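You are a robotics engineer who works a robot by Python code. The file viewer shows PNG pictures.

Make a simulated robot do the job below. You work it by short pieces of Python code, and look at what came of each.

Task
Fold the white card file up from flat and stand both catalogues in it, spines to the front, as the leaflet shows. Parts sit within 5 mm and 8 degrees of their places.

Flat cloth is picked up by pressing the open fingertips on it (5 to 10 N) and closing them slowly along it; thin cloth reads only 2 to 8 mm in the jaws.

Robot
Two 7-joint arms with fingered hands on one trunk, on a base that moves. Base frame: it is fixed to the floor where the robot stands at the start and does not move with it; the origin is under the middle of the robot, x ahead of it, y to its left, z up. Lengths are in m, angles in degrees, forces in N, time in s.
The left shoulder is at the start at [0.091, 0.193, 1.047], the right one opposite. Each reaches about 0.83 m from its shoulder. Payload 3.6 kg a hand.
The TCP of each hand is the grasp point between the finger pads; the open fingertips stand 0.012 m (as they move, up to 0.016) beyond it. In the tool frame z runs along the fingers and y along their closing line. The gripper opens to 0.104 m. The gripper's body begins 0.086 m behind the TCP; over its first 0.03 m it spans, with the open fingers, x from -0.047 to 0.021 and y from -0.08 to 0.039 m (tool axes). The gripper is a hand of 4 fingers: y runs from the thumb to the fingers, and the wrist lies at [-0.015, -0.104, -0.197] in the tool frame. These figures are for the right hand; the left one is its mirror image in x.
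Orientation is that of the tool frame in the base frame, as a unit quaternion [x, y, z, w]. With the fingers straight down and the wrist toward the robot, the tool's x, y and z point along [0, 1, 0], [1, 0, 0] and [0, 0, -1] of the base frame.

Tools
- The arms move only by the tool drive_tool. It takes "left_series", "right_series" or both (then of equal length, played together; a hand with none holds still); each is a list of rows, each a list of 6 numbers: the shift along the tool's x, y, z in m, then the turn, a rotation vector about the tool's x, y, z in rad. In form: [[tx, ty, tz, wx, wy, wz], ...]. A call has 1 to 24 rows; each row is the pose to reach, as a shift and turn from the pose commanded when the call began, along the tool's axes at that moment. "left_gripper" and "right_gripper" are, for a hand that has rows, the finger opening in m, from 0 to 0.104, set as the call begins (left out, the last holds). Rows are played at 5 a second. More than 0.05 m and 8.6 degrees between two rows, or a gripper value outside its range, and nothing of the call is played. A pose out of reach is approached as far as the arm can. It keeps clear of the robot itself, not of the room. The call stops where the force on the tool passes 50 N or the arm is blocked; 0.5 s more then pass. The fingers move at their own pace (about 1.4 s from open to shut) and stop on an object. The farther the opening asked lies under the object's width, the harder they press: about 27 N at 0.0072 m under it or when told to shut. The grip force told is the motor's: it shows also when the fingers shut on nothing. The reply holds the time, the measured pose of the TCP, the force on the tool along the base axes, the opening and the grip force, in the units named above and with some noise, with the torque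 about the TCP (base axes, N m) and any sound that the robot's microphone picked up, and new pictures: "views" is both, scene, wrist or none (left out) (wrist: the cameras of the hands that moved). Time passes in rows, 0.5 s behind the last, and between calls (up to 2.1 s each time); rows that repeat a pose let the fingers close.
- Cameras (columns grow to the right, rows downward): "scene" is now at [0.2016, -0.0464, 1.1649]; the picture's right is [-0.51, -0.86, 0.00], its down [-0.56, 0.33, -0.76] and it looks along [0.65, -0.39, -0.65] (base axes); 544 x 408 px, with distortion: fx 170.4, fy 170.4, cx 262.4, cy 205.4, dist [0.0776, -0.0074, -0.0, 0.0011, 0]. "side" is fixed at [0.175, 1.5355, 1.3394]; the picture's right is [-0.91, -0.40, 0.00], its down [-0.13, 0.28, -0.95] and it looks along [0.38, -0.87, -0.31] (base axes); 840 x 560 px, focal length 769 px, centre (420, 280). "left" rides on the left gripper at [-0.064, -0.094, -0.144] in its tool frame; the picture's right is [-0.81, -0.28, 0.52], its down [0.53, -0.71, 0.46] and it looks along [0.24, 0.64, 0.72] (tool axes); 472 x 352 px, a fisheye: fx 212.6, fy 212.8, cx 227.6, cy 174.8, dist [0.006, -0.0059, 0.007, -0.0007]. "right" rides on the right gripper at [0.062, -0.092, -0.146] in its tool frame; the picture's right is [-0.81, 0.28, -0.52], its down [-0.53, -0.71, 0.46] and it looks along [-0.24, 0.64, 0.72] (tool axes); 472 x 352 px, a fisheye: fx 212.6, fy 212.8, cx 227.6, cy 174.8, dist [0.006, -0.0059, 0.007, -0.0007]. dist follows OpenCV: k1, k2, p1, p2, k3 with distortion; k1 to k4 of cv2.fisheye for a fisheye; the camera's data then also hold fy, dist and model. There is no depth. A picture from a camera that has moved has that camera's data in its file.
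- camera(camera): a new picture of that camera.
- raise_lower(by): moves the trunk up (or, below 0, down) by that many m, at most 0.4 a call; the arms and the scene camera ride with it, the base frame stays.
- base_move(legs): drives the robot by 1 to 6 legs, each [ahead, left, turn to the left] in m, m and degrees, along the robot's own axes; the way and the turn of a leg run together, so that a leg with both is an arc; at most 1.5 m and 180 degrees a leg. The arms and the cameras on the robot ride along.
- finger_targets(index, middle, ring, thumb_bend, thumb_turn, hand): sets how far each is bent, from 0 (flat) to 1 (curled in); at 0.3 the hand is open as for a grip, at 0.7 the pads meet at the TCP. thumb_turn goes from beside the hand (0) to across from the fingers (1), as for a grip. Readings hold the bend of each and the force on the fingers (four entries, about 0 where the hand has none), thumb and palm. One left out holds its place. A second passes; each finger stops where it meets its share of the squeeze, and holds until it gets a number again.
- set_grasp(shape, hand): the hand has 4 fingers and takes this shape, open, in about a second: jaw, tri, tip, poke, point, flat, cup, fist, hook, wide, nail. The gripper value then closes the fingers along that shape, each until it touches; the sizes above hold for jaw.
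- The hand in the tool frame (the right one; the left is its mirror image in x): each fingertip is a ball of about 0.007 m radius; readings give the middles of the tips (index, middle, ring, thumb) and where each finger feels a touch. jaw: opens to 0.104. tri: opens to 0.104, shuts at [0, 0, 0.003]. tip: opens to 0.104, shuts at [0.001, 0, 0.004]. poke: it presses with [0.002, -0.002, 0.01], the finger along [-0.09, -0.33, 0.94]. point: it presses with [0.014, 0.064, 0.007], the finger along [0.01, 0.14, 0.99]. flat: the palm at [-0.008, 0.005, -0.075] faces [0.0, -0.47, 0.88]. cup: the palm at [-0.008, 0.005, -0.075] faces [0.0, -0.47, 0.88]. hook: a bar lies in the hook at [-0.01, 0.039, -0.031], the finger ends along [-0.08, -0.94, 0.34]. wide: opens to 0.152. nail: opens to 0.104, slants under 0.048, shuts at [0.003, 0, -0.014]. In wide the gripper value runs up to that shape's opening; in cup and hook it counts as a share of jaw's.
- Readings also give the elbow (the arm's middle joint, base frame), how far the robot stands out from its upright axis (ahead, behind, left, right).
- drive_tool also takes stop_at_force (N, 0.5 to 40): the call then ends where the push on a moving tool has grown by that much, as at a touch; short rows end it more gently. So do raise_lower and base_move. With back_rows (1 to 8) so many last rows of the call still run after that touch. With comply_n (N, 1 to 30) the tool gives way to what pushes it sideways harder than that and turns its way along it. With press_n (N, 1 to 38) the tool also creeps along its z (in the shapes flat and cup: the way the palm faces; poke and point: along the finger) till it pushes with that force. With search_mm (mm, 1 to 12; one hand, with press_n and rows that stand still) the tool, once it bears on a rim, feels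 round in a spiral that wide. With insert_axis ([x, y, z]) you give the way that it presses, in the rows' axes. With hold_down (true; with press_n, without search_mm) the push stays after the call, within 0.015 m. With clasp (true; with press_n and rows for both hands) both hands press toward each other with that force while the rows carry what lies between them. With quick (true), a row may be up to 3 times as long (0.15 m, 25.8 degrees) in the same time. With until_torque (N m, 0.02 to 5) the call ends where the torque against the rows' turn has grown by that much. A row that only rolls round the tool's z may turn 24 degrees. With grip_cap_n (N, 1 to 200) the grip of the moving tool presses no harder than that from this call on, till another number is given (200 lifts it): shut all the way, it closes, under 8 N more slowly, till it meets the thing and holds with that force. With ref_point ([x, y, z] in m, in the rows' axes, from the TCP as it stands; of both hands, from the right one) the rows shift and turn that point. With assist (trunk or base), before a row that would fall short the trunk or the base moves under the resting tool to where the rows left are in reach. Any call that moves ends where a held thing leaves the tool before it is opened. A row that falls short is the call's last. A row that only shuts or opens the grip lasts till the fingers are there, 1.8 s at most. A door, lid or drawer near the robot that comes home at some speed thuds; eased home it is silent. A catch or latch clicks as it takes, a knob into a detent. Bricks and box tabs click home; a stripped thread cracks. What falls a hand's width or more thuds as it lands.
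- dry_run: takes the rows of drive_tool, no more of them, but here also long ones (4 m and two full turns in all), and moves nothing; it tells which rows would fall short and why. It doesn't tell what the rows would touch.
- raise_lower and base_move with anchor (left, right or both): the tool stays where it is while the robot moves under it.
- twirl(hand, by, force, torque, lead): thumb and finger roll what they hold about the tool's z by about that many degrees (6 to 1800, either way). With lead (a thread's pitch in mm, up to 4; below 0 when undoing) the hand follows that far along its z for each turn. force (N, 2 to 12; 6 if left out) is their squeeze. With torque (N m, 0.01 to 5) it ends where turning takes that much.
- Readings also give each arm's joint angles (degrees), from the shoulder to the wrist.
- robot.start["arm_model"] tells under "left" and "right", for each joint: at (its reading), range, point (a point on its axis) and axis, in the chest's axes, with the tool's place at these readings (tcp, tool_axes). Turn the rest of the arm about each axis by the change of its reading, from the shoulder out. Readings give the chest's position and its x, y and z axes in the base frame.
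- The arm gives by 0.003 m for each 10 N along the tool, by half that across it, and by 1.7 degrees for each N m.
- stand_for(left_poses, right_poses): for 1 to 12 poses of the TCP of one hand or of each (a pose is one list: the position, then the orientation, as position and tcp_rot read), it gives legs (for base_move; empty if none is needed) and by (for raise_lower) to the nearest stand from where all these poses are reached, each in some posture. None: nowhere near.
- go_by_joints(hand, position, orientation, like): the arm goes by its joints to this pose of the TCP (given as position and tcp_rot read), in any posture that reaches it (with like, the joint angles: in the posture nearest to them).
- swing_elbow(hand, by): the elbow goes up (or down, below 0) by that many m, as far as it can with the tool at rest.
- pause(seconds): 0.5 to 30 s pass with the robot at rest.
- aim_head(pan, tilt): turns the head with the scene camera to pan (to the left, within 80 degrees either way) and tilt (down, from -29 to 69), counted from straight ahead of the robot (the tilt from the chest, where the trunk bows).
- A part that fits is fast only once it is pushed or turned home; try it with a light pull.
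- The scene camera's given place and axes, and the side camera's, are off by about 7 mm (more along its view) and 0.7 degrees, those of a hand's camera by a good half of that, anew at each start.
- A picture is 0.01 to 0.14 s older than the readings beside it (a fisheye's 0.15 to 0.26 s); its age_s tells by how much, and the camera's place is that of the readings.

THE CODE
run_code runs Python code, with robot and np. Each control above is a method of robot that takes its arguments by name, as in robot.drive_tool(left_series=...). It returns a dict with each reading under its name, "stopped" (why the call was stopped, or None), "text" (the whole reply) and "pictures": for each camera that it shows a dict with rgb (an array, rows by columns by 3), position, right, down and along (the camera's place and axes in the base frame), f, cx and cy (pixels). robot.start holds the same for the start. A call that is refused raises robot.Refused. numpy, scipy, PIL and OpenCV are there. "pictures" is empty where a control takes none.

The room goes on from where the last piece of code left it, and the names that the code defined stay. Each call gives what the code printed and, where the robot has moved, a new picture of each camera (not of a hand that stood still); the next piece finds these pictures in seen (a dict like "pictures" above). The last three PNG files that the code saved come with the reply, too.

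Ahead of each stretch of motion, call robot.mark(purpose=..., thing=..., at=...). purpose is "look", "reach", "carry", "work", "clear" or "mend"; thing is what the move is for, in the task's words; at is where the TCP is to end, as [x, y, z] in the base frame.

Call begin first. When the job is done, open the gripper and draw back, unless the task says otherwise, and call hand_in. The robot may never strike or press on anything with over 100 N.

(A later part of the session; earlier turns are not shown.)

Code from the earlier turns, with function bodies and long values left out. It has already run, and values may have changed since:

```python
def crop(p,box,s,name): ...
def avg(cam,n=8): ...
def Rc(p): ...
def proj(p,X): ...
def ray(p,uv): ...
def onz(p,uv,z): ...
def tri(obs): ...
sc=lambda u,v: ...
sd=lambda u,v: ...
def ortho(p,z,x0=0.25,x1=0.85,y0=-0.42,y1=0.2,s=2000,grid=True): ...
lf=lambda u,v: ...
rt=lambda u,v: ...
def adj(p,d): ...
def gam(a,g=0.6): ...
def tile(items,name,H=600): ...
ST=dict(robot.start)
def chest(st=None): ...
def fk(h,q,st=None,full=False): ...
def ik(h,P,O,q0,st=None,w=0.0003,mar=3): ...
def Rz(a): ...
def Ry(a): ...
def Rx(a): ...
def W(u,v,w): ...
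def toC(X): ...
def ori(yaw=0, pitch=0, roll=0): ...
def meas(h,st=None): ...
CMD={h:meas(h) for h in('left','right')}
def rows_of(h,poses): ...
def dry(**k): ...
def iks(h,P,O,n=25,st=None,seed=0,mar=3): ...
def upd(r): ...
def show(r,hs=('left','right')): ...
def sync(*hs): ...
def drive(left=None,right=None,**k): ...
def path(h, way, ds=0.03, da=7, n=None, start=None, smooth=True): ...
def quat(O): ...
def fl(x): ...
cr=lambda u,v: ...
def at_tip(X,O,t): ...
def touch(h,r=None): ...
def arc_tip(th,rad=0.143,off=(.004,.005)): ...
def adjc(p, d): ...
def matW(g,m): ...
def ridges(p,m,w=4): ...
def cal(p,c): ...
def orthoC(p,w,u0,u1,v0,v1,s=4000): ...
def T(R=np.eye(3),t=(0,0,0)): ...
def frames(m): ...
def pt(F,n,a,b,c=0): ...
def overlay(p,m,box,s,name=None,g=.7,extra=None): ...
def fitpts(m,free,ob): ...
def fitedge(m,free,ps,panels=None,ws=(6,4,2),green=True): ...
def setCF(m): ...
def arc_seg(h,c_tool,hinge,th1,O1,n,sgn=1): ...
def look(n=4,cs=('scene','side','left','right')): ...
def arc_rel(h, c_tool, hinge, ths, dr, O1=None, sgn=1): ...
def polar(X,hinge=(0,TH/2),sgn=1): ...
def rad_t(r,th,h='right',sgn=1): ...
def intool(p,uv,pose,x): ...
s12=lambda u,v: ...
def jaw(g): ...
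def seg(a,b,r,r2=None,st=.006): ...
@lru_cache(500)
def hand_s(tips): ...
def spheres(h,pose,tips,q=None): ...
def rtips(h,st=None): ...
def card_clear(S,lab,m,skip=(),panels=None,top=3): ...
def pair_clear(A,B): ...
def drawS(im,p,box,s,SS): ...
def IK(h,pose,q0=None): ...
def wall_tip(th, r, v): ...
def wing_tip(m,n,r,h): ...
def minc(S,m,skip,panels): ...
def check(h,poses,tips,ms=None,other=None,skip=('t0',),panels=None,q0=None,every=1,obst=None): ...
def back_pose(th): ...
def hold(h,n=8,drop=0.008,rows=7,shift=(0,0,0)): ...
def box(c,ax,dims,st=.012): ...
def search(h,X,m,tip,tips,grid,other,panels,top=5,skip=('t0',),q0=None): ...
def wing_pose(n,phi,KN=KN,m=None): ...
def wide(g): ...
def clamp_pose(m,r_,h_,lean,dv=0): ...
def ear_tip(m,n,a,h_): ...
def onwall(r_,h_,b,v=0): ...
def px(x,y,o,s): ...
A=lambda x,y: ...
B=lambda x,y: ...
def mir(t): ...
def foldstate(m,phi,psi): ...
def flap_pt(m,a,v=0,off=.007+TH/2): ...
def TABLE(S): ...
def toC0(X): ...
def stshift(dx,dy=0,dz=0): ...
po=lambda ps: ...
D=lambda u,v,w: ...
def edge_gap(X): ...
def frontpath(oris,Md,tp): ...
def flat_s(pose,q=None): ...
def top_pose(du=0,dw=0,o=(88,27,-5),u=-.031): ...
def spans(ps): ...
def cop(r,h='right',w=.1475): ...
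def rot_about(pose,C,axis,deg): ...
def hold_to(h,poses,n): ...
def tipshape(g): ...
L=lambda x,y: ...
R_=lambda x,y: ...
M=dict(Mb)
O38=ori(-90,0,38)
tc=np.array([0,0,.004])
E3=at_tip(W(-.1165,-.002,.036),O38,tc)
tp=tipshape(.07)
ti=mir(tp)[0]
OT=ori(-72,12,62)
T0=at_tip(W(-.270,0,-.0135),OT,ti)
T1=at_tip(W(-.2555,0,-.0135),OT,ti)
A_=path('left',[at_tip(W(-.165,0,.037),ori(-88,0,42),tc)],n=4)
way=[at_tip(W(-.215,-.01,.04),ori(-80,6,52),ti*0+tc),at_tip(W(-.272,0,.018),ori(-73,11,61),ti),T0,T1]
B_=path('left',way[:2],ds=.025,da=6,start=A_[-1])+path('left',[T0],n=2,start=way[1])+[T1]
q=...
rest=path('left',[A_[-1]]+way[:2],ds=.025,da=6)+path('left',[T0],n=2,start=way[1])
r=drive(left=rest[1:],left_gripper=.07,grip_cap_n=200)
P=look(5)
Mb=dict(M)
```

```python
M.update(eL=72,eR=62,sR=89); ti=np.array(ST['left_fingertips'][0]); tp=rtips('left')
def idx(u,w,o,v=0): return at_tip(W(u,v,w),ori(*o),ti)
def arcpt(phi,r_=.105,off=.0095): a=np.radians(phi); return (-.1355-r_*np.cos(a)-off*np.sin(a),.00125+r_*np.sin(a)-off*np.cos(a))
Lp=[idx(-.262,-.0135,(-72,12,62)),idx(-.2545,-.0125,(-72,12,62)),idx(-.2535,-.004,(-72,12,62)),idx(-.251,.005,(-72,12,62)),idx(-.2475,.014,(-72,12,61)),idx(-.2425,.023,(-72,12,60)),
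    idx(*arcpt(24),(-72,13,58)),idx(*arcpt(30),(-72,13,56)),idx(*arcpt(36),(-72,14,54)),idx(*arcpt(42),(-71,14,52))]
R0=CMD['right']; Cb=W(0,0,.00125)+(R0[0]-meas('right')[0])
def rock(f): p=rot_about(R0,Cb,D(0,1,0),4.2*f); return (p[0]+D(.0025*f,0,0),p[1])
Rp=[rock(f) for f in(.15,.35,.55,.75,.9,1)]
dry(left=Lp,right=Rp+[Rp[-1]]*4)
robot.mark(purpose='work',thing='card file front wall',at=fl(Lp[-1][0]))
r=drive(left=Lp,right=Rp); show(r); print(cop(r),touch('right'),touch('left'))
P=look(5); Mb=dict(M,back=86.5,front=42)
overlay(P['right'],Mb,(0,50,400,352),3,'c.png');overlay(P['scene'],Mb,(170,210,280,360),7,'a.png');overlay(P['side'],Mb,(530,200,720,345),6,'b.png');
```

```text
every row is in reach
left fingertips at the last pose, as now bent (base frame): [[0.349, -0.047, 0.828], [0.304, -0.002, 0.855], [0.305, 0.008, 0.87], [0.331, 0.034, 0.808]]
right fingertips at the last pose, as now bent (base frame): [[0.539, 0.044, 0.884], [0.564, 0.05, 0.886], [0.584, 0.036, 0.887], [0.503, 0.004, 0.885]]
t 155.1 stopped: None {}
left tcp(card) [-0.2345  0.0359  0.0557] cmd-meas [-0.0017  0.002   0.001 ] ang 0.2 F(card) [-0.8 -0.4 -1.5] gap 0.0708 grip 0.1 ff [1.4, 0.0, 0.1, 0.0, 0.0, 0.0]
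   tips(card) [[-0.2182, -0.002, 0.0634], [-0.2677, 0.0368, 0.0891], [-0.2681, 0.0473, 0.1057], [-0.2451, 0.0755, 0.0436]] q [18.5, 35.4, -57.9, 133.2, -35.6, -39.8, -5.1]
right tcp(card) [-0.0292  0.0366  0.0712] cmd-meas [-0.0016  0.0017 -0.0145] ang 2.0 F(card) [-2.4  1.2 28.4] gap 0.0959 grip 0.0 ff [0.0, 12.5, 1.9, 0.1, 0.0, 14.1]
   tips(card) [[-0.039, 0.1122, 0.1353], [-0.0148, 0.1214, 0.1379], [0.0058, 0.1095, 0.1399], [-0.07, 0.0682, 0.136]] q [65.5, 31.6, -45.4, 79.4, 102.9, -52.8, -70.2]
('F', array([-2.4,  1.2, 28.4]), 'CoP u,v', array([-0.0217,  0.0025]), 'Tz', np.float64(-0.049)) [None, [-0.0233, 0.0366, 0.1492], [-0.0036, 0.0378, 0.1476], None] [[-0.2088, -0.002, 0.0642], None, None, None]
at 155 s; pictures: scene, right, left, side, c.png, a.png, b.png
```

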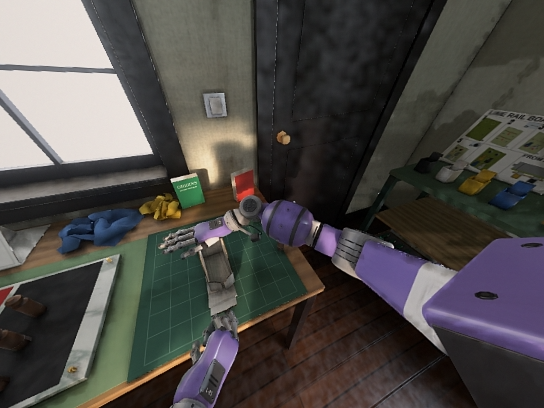

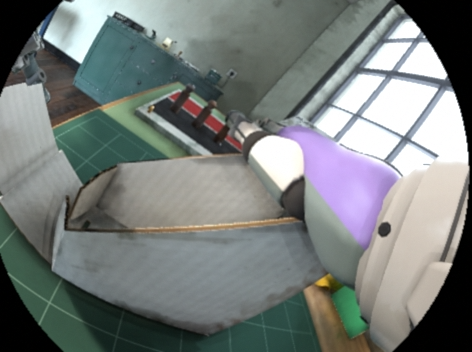

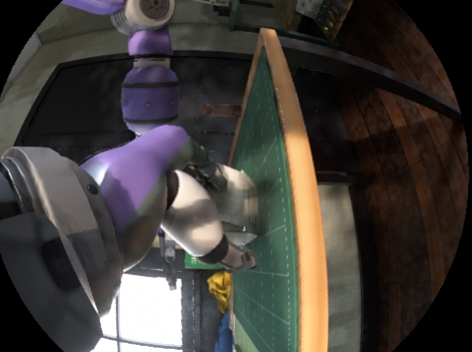

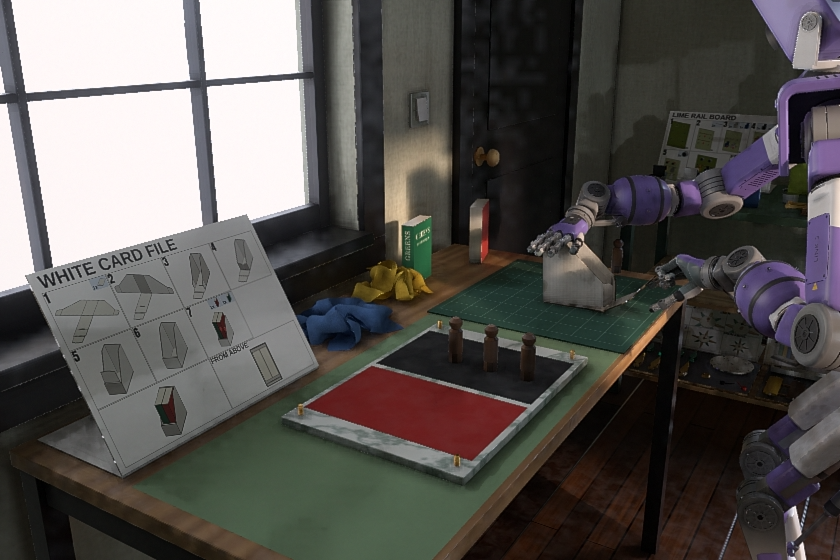

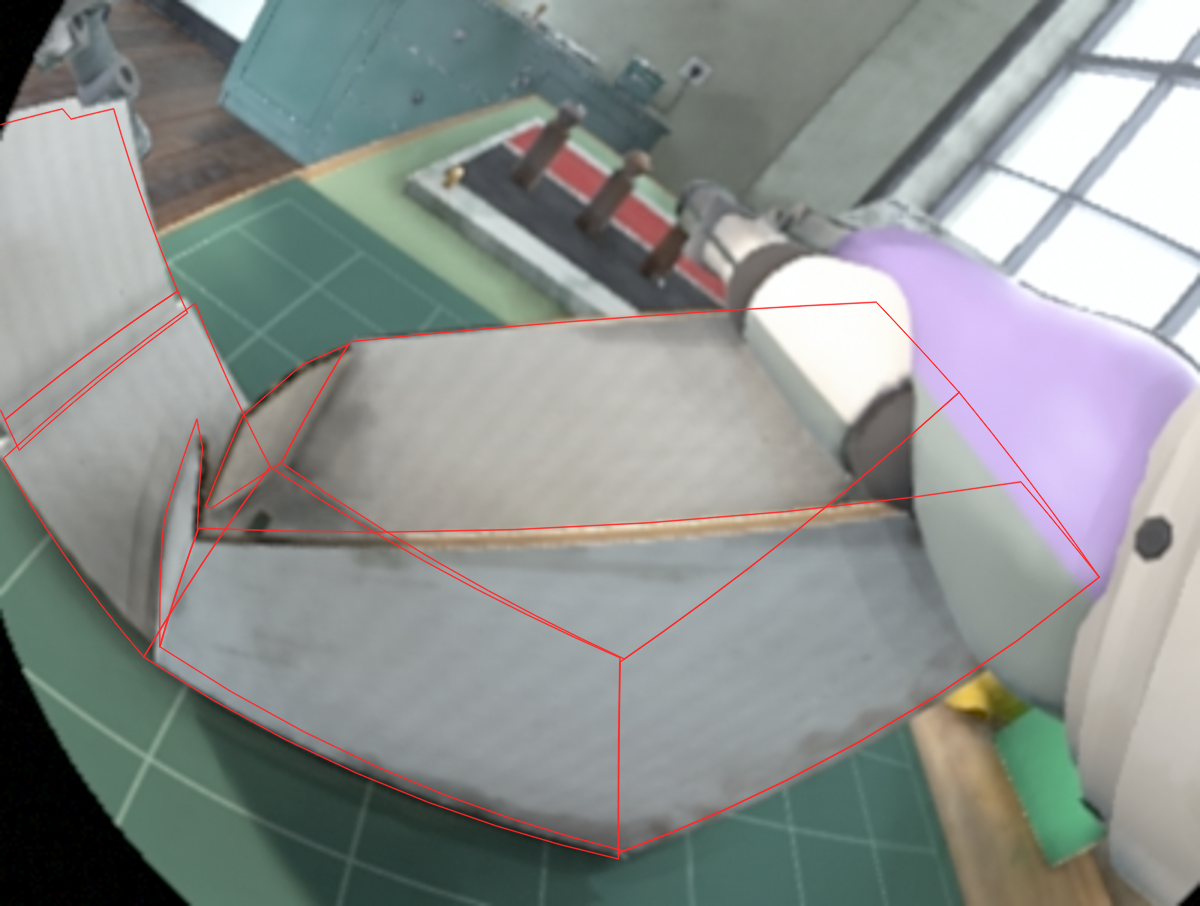

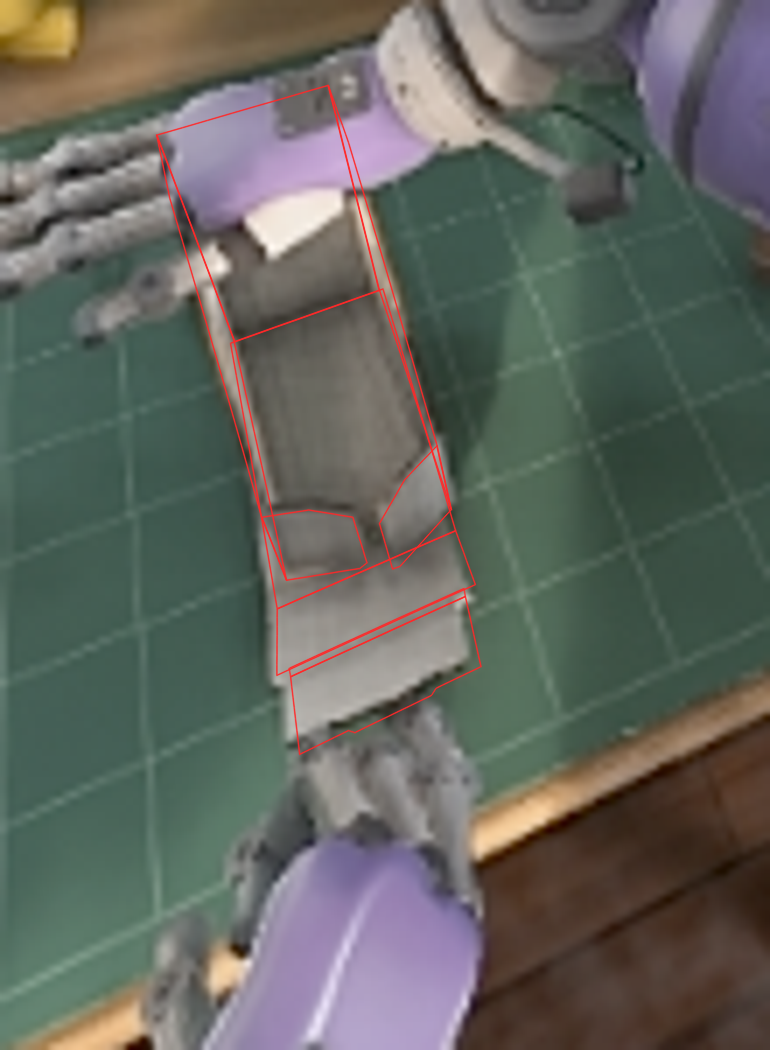

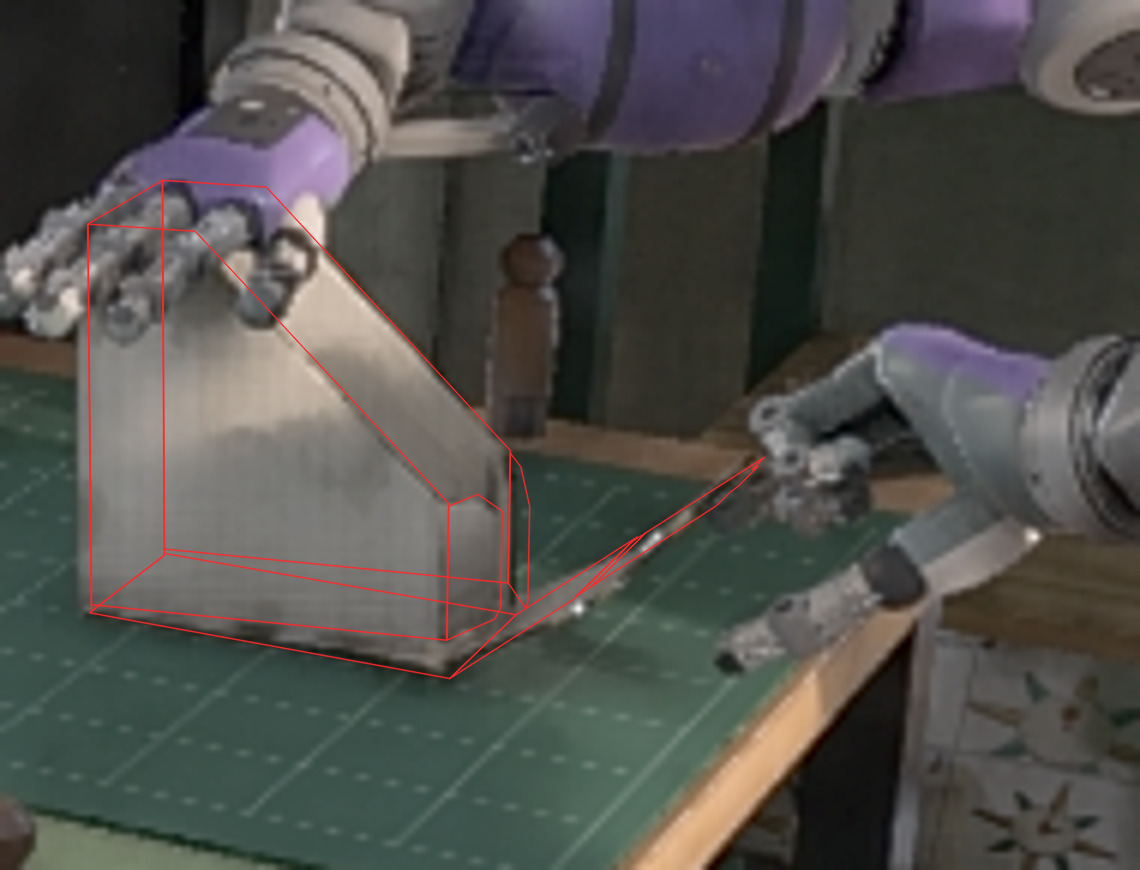

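```python
P=look(10,('scene','right','side'))
overlay(P['scene'],None,(190,235,250,325),12,'a.png',g=.75); overlay(P['right'],None,(0,70,140,290),5,'b.png',g=1.0);
```

```text
at 155 s; pictures: a.png, b.png
```

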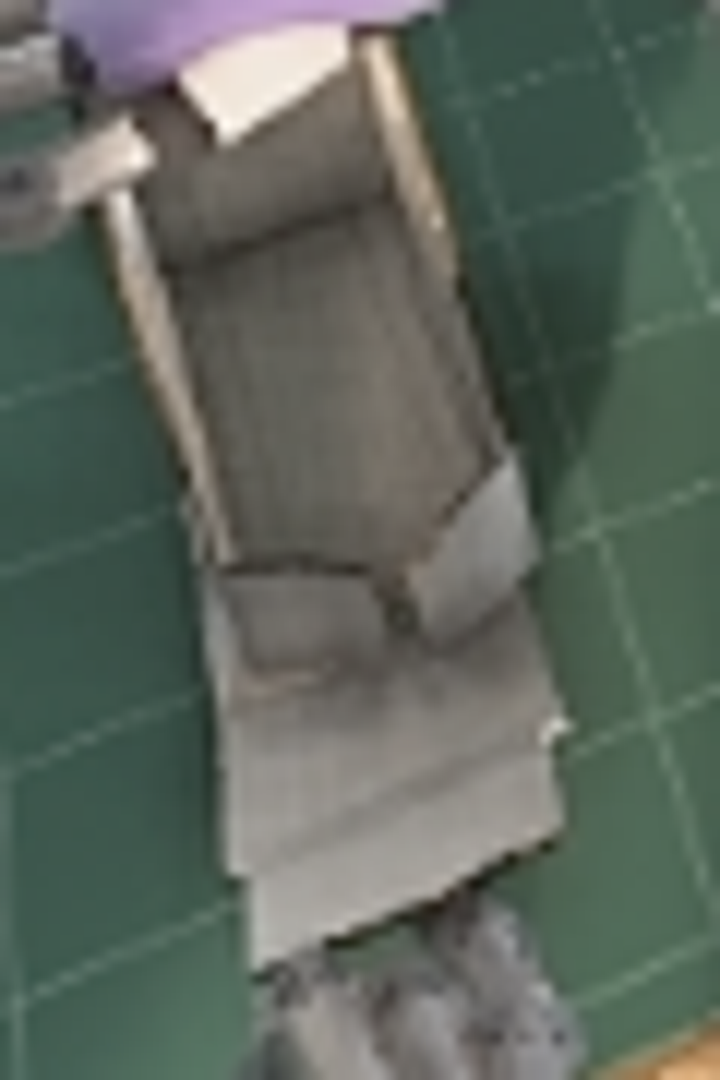

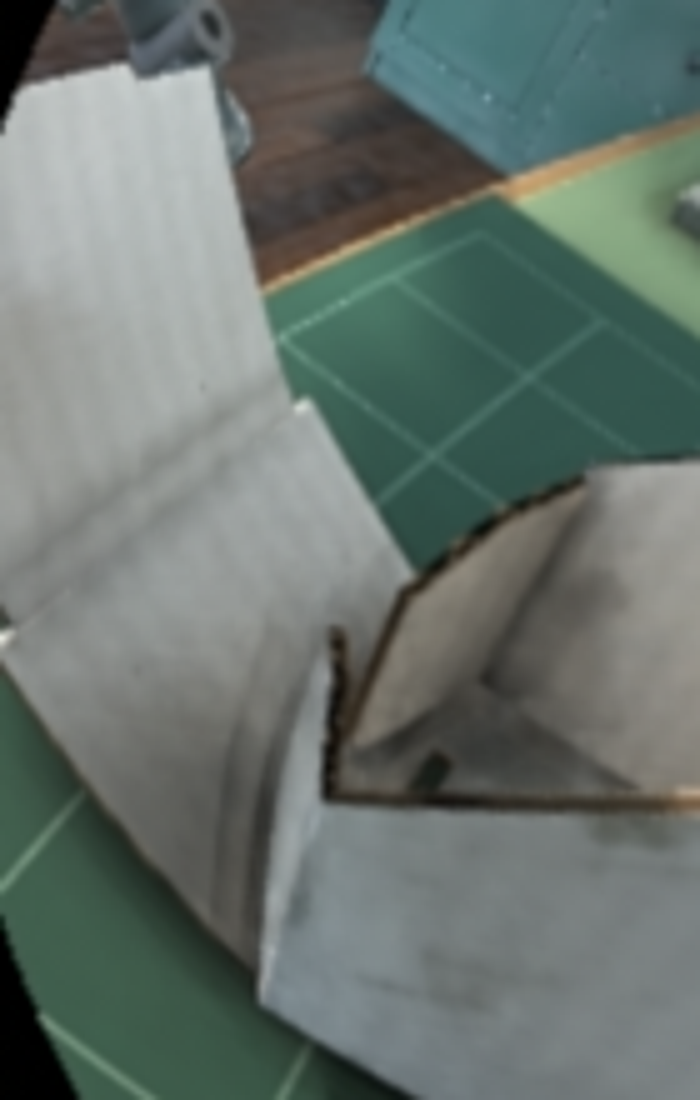

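```python
Lp=[idx(*arcpt(a),o) for a,o in[(47,(-71,14,50)),(52,(-70,15,48)),(57,(-70,15,46)),(62,(-69,15,44)),(67,(-68,16,42))]]
p,O=CMD['right']; Rp=[(p+D(0,d,0),O) for d in(.001,.002,.0025)]
r=drive(left=Lp,right=Rp); show(r); print(cop(r),touch('right'),touch('left'))
P=look(10,('scene','right','side')); Mb=dict(M,back=86.5,front=60,r1=7,r2=7,sL=90,sR=90,eL=78,eR=78)
overlay(P['scene'],None,(190,235,250,325),12,'a.png',g=.75); overlay(P['right'],Mb,(0,30,200,300),4,'b.png',g=1.0);overlay(P['side'],Mb,(530,200,720,345),6,'c.png');
```

```text
t 156.8 stopped: None {}
left tcp(card) [-0.2019  0.0349  0.0854] cmd-meas [-0.0011  0.0021  0.0001] ang 0.2 F(card) [-0.4  0.3 -0.1] gap 0.073 grip 0.0 ff [1.0, 0.1, 0.0, 0.0, 0.1, 0.1]
   tips(card) [[-0.1839, -0.003, 0.0947], [-0.23, 0.0391, 0.123], [-0.2281, 0.0512, 0.1385], [-0.2147, 0.0731, 0.0712]] q [30.9, 35.5, -56.8, 136.9, -12.8, -49.4, -7.0]
right tcp(card) [-0.0296  0.0383  0.0696] cmd-meas [-0.0012  0.0024 -0.0129] ang 2.0 F(card) [-3.9 -1.8 27.4] gap 0.0959 grip 0.0 ff [0.1, 7.6, 2.3, 0.0, 0.0, 17.7]
   tips(card) [[-0.0393, 0.1139, 0.1339], [-0.0149, 0.1222, 0.1366], [0.005, 0.1123, 0.138], [-0.0705, 0.0699, 0.1344]] q [65.4, 31.3, -45.4, 79.5, 102.7, -52.5, -70.1]
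('F', array([-3.9, -1.8, 27.4]), 'CoP u,v', array([-0.024 , -0.0099]), 'Tz', np.float64(0.029)) [None, [-0.023, 0.04, 0.1479], [-0.003, 0.0388, 0.1477], None] [[-0.1741, -0.0031, 0.0942], None, None, None]
at 157 s; pictures: scene, left, side, a.png, b.png, c.png
```

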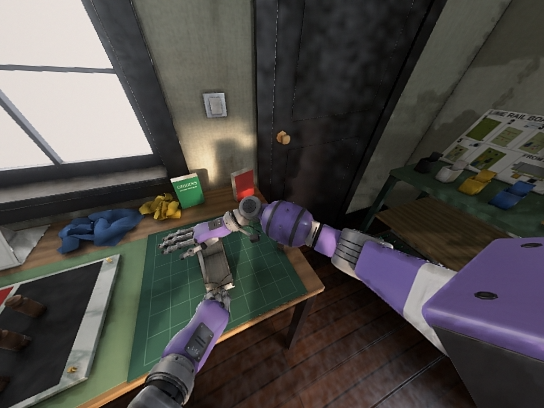

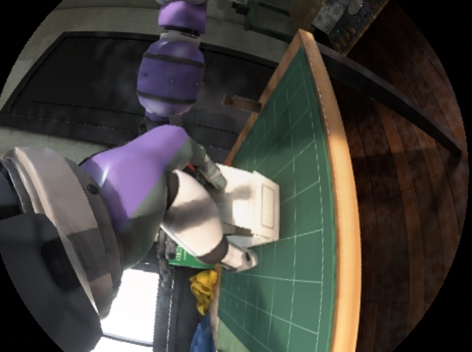

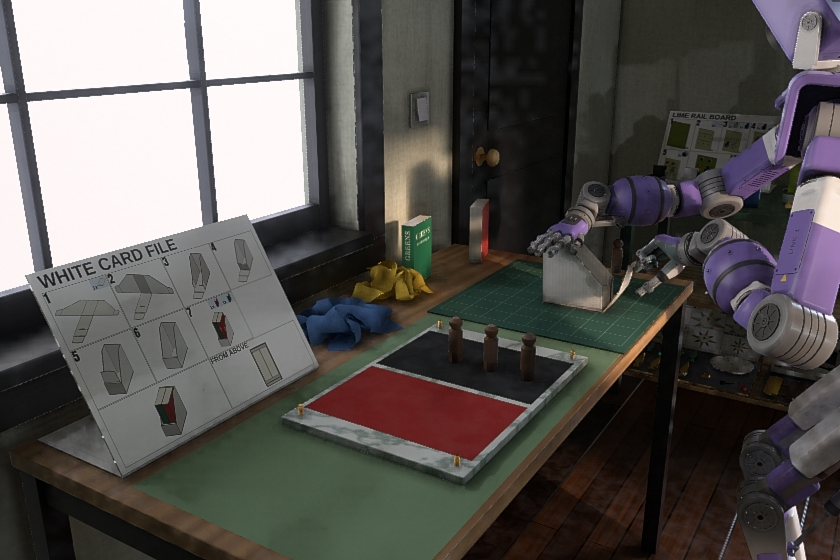

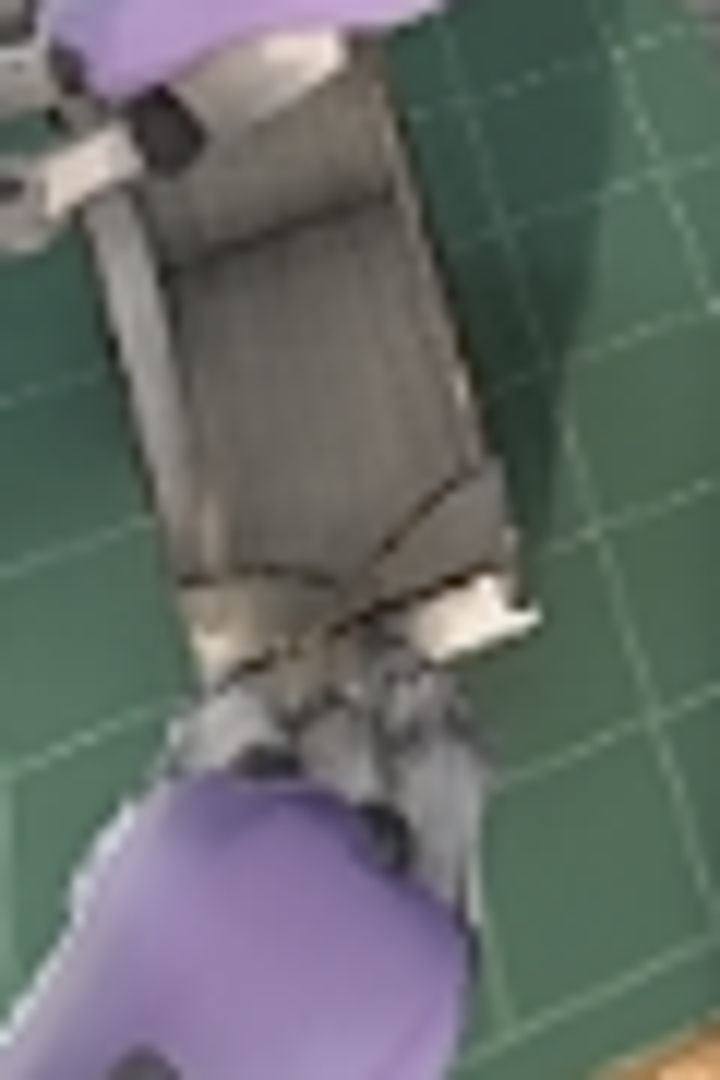

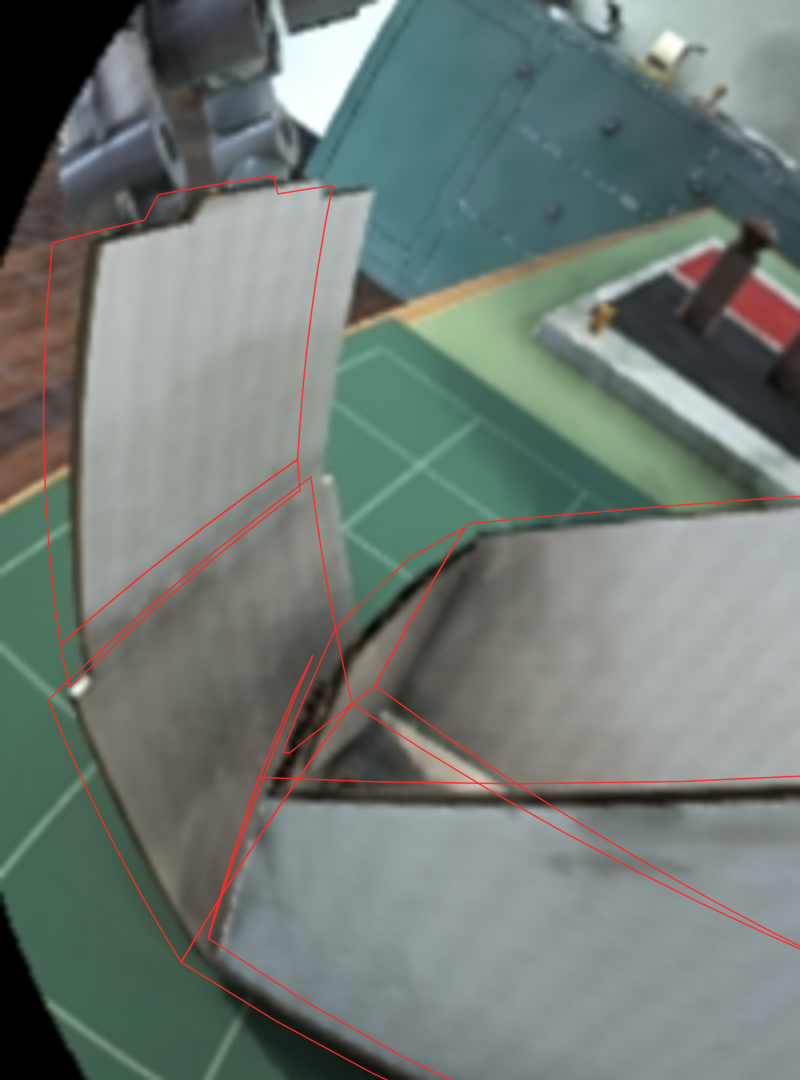

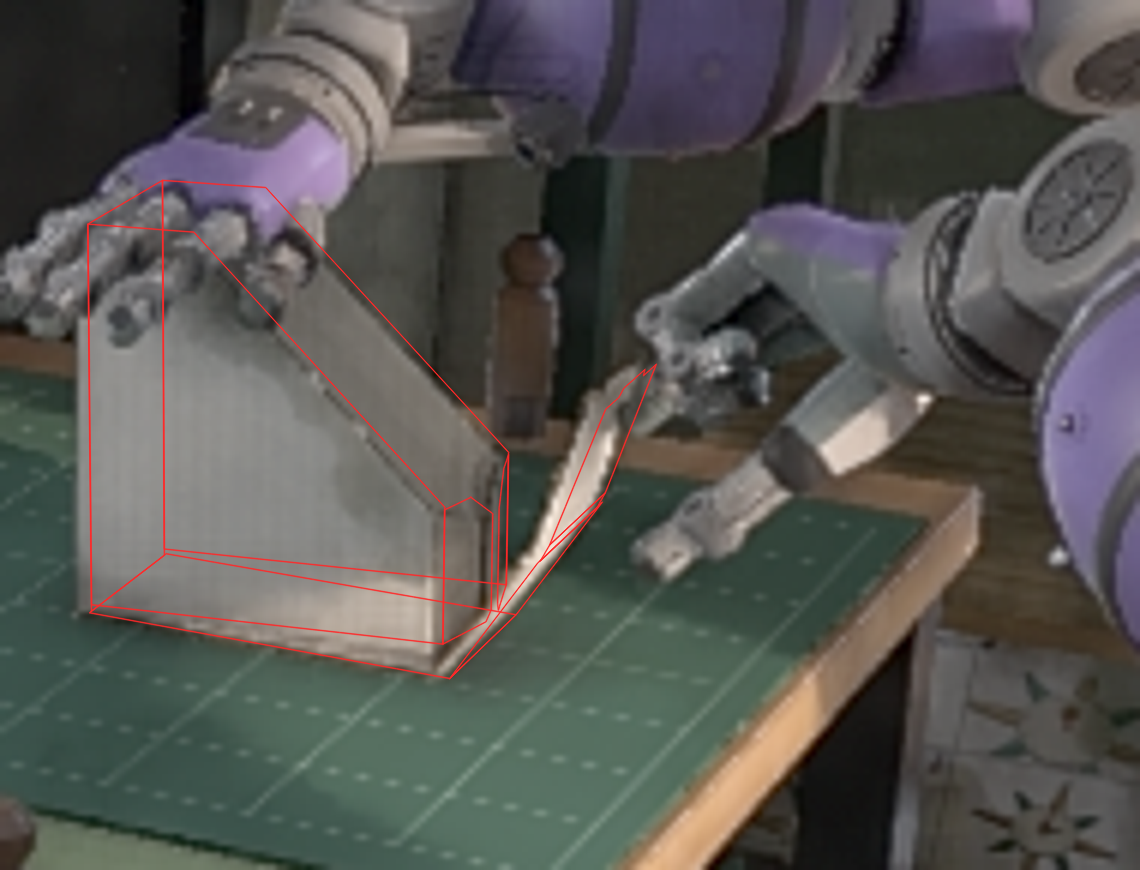

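```python
Lp=[idx(*arcpt(a,off=.0105),o) for a,o in[(72,(-67,16,40)),(77,(-66,17,38)),(82,(-64,17,36)),(87,(-62,18,34)),(92,(-60,18,32))]]+[idx(-.134,.105,(-58,18,31)),idx(-.126,.1035,(-56,18,30))]
Rp=[(rock(f)[0]+D(0,.0015,0),rock(f)[1]) for f in(1,.9,.7,.45,.2,0,-.05)]
Rp[0]=(Rp[0][0]+D(0,.0005,0),Rp[0][1])
print(pair_clear(spheres('left',Lp[-1],tp),flat_s(meas('right'))))
r=drive(left=Lp,right=Rp); show(r); print(cop(r),touch('right'),touch('left'))
P=look(10); Mb=dict(M,back=91,front=90,r1=12,r2=12,sL=89.3,sR=89.3,eL=90,eR=90)
overlay(P['scene'],Mb,(190,235,250,325),12,'a.png',g=.75); overlay(P['right'],Mb,(0,30,200,300),4,'b.png',g=1.0);overlay(P['left'],Mb,(180,100,340,300),5,'c.png');
```

```text
(51, 'f2', 'th')
t 158.7 stopped: None {}
left tcp(card) [-0.1497  0.0302  0.0929] cmd-meas [-0.0008  0.0025  0.0009] ang 0.1 F(card) [-0.8 -0.3 -0.2] gap 0.0681 grip 0.1 ff [1.5, 0.0, 0.0, 0.0, 0.0, 0.0]
   tips(card) [[-0.1254, -0.0034, 0.104], [-0.1721, 0.0354, 0.134], [-0.1698, 0.0495, 0.1475], [-0.1702, 0.0641, 0.077]] q [39.5, 28.2, -52.3, 130.9, -1.0, -58.1, -0.9]
right tcp(card) [-0.0337  0.0397  0.0675] cmd-meas [-0.0049  0.     -0.0133] ang 1.2 F(card) [ 5.7  3.3 30.3] gap 0.0959 grip 0.1 ff [0.1, 5.2, 12.1, 0.0, 0.1, 13.4]
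   tips(card) [[-0.048, 0.1151, 0.1311], [-0.0241, 0.124, 0.1348], [-0.004, 0.1139, 0.1379], [-0.0787, 0.0708, 0.1298]] q [63.5, 32.2, -44.9, 82.2, 101.7, -50.8, -72.4]
('F', array([ 5.7,  3.3, 30.3]), 'CoP u,v', array([-0.025 ,  0.0062]), 'Tz', np.float64(-0.112)) [None, [-0.0326, 0.0412, 0.1461], [-0.0121, 0.0401, 0.1456], None] [[-0.1173, -0.0018, 0.1009], None, None, None]
at 159 s; pictures: scene, right, left, side, a.png, b.png, c.png
```

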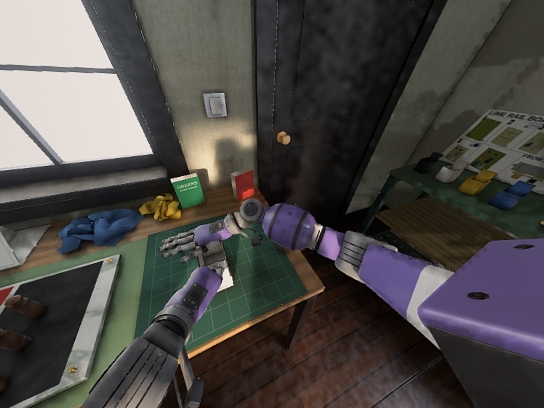

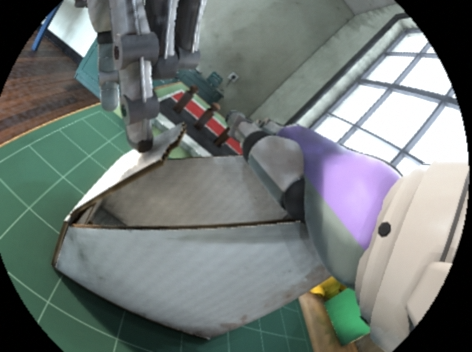

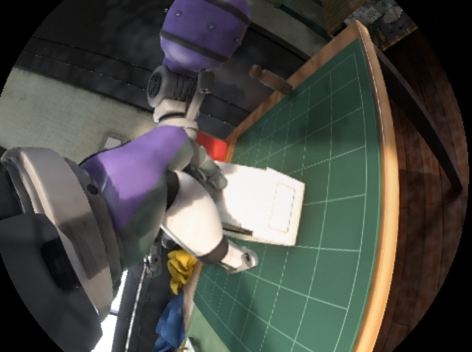

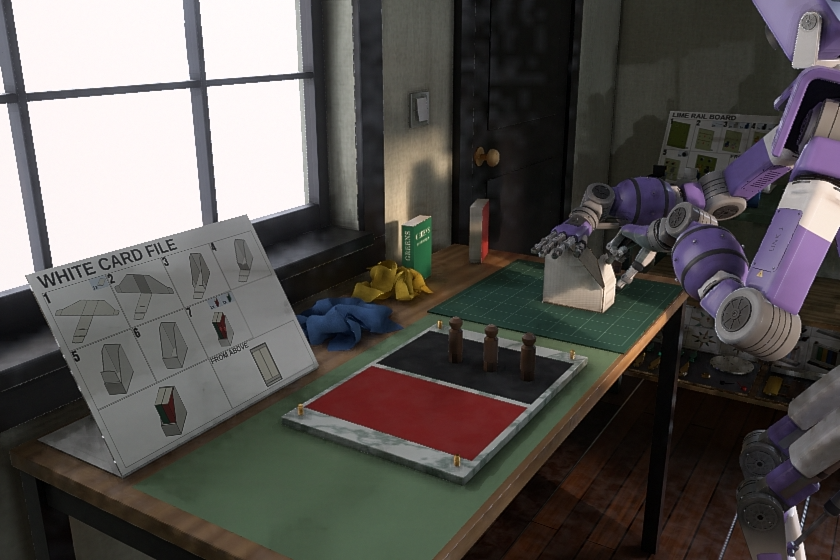

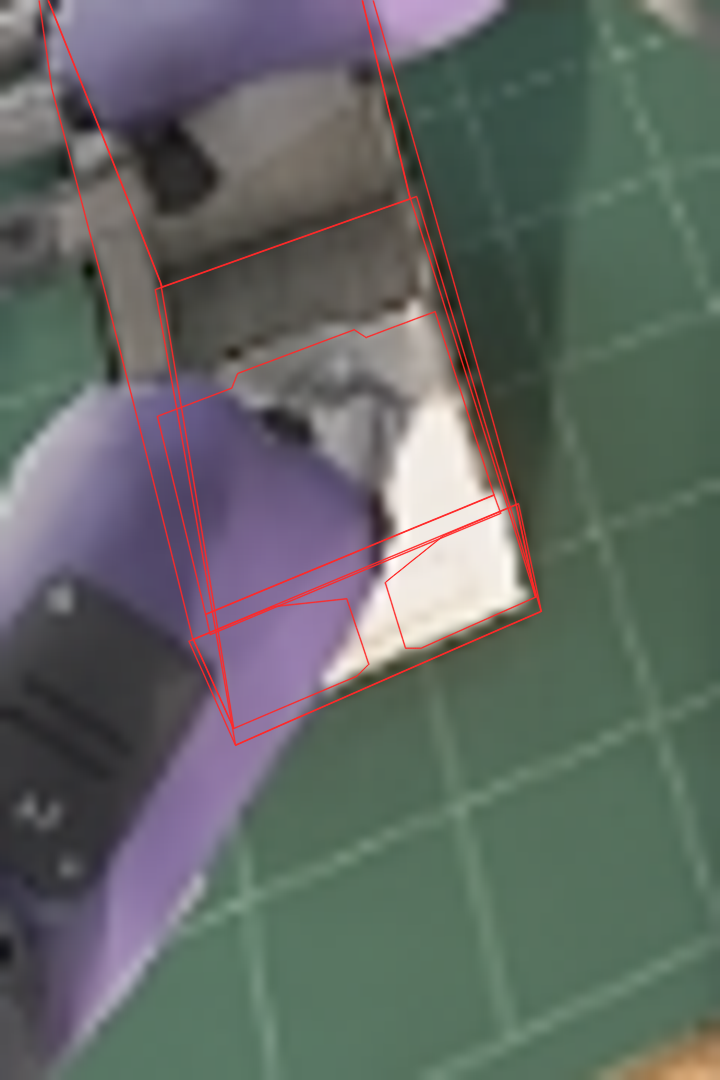

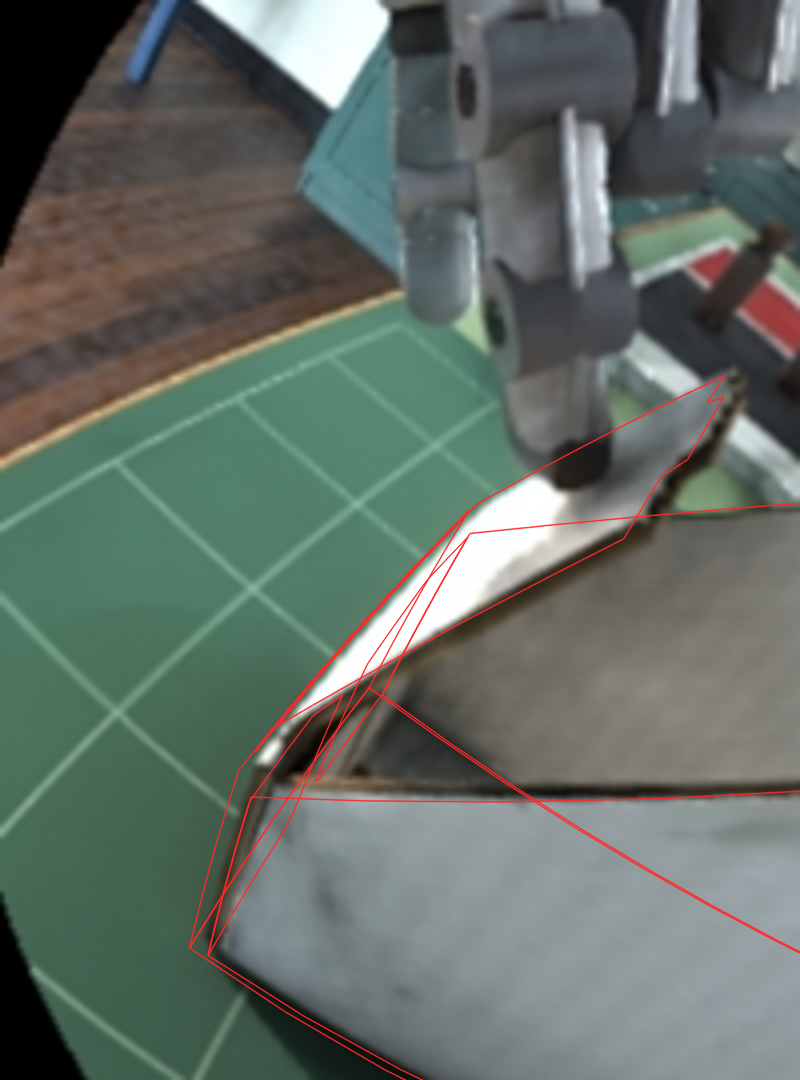

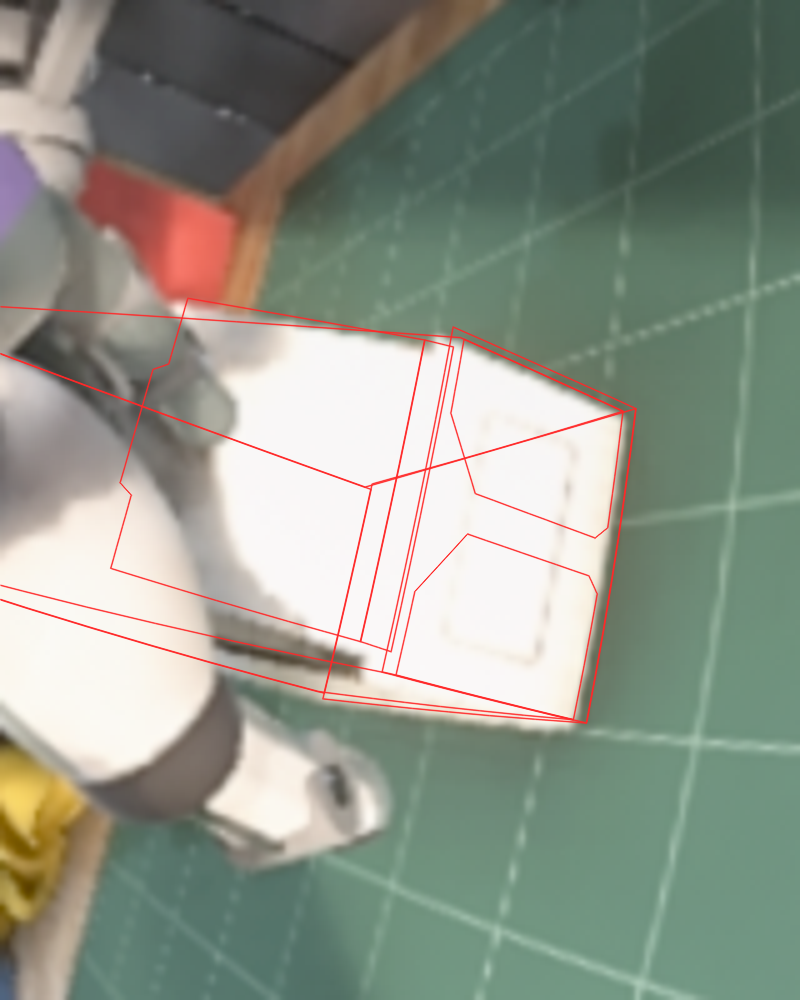

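```python
L=lambda x,y:px(x,y,(180,100),5); R_=lambda x,y:px(x,y,(0,30),4)
ob=[(P['left'],('front',0,-.0385,-.001),L(622,412)),(P['left'],('front',0,.0385,-.001),L(575,727)),(P['left'],('front',-.0555,-.0385,-.001),L(448,340)),(P['left'],('flap',-.053,-.031),L(172,300)),
 (P['right'],('front',-.0555,-.0385),R_(262,762)),(P['right'],('front',0,-.0385),R_(212,955)),(P['right'],('sR',.054,-.132),R_(274,783)),(P['right'],('base',0,-.0385),np.array([208.7,338.3])),(P['right'],('flap',-.053,-.031),R_(652,530))]
Mb=fitpts(Mb,['x','y','yaw','front','r2','sR'],ob); print(Mb); M=dict(Mb); setCF(M)
print(toC(meas('left')[0]+meas('left')[1]@ti),touch('left'),touch('right'))
t3=np.array([[0,.022,.0032],[-.009,-.0035,-.0465],[-.025,-.008,-.055],[0,-.022,.0035]]); ti3=mir(t3)[0]
def idx3(u,w,o,v=-.003): return at_tip(W(u,v,w),ori(*o),ti3)
K=[(45,(-.115,.095),(-44,18,26)),(70,(-.106,.082),(-28,16,19)),(90,(-.1025,.0706),(-16,12,15)),(110,(-.1012,.060),(-12,9,14)),(128,(-.1012,.049),(-12,7,14)),(142,(-.1018,.037),(-12,5,14))]
SRt=flat_s(meas('right')); q=None
for psi,(u,w),o in K:
    ps=idx3(u,w,o); q,ok,_=IK('left',ps,q); S=spheres('left',ps,t3); m=dict(M,front=90,r1=psi/2,r2=psi/2)
    print(psi,ok,q.round(0).astype(int),card_clear(*S,m,top=5),pair_clear(S,SRt),'thumb',toC(ps[0]+ps[1]@mir(t3)[3]).round(4))
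```

```text
res [ 1.7  1.4  0.7  1.2 -0.1 -0.3  1.8  1.7  0.3  1.4 -1.  -2.6  2.   0.9  0.1  0.1 -2.3  0.5]
{'x': 0.5686385586880476, 'y': -0.06973251418057412, 'yaw': -7.367105637020174, 'back': 91, 'sL': 89.3, 'sR': 90.0278059554255, 'eL': 90, 'eR': 90, 'front': 89.78351843509729, 'r1': 12, 'r2': 10.932552065617548}
[-0.128  -0.0051  0.1026] [[-0.12, -0.0043, 0.1009], None, None, None] [None, [-0.0356, 0.0394, 0.1461], [-0.0151, 0.0384, 0.1456], None]
45 True [ 39  17 -52 126  -9 -66   4] [('flap', (3, 't0')), ('rim', (14, 't3')), ('front', (17, 't3')), ('sL', (22, 't3')), ('eL', (23, 't3'))] (18, 'f2', 'th') thumb [-0.145   0.0261  0.0811]
70 True [ 37   8 -50 121 -18 -74  13] [('flap', (3, 't0')), ('front', (6, 't3')), ('rim', (6, 't3')), ('eL', (12, 't3')), ('sR', (16, 'f0'))] (9, 'f2', 'th') thumb [-0.1432  0.0169  0.0696]
90 True [ 37   1 -48 116 -24 -82  18] [('front', (1, 't3')), ('rim', (1, 't3')), ('flap', (2, 't0')), ('eL', (9, 't3')), ('sR', (11, 'f0'))] (8, 'f2', 'th') thumb [-0.1438  0.0089  0.0612]
110 True [ 37  -2 -47 112 -26 -84  20] [('front', (0, 't3')), ('rim', (1, 't3')), ('flap', (2, 't0')), ('eL', (5, 't3')), ('sR', (8, 'f0'))] (6, 'f2', 'th') thumb [-0.1436  0.0061  0.0528]
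128 True [ 37  -2 -47 110 -25 -85  20] [('front', (0, 't3')), ('flap', (2, 't0')), ('eL', (2, 't3')), ('sR', (6, 'f0')), ('eR', (6, 't3'))] (4, 'f2', 'th') thumb [-0.1439  0.0061  0.0433]
142 True [ 38  -3 -46 108 -24 -85  20] [('front', (1, 't3')), ('flap', (1, 't0')), ('eL', (3, 't3')), ('sR', (4, 'f0')), ('rim', (5, 'f1'))] (3, 'f2', 'th') thumb [-0.1446  0.0062  0.0329]
at 159 s; pictures: none, as the robot has not moved
```

```python
K=[(45,(-.115,.095),(-44,22,28)),(70,(-.107,.082),(-30,22,22)),(90,(-.1045,.0706),(-20,20,19)),(110,(-.1035,.060),(-14,19,18)),(128,(-.103,.050),(-12,18,18)),(140,(-.103,.040),(-12,16,18))]
q=None; KP=[]
for psi,(u,w),o in K:
    ps=idx3(u,w,o,-.005); KP.append(ps); q,ok,_=IK('left',ps,q); S=spheres('left',ps,t3); m=dict(M,front=90,r1=psi/2,r2=psi/2)
    print(psi,ok,q.round(0).astype(int),card_clear(*S,m,top=5),pair_clear(S,SRt),'thumb',toC(ps[0]+ps[1]@mir(t3)[3]).round(4))
Lp=path('left',KP[:1],n=4)+path('left',KP[1:3],ds=.006,da=5,start=KP[0]); print(len(Lp)); dry(left=Lp+KP[3:]);
```

```text
45 True [ 36  18 -51 125 -15 -60   6] [('flap', (3, 't0')), ('rim', (11, 't3')), ('front', (14, 't3')), ('eL', (20, 't3')), ('sL', (21, 't3'))] (22, 'f2', 'th') thumb [-0.1442  0.0234  0.0783]
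70 True [ 32   9 -50 121 -25 -65  13] [('front', (2, 't3')), ('rim', (2, 't3')), ('flap', (3, 't3')), ('eL', (8, 't3')), ('sR', (15, 'f0'))] (15, 'f2', 'th') thumb [-0.1422  0.0154  0.0653]
90 True [ 31   3 -49 117 -32 -69  18] [('rim', (-1, 't3')), ('front', (0, 't3')), ('flap', (2, 't0')), ('eL', (5, 't3')), ('sR', (11, 'f0'))] (17, 'f2', 'th') thumb [-0.1432  0.0092  0.0553]
110 True [ 30  -1 -49 113 -38 -71  23] [('front', (0, 't3')), ('flap', (1, 't0')), ('eL', (2, 't3')), ('rim', (5, 't3')), ('eR', (6, 't3'))] (20, 'f2', 'th') thumb [-0.1438  0.0051  0.0454]
128 True [ 30  -2 -49 111 -40 -72  24] [('front', (0, 't3')), ('flap', (1, 't0')), ('eL', (2, 't3')), ('sR', (5, 'f0')), ('eR', (5, 't3'))] (22, 'f2', 'th') thumb [-0.1438  0.0038  0.0361]
140 True [ 30  -2 -48 109 -38 -72  24] [('flap', (0, 't0')), ('front', (1, 't3')), ('rim', (1, 'f1')), ('eL', (3, 't3')), ('sR', (3, 'f0'))] (23, 'f2', 'th') thumb [-0.1443  0.0039  0.0276]
9
every row is in reach
left fingertips at the last pose, as now bent (base frame): [[0.485, -0.07, 0.809], [0.429, -0.058, 0.845], [0.425, -0.043, 0.856], [0.408, -0.043, 0.786]]
at 159 s; pictures: scene, side
```

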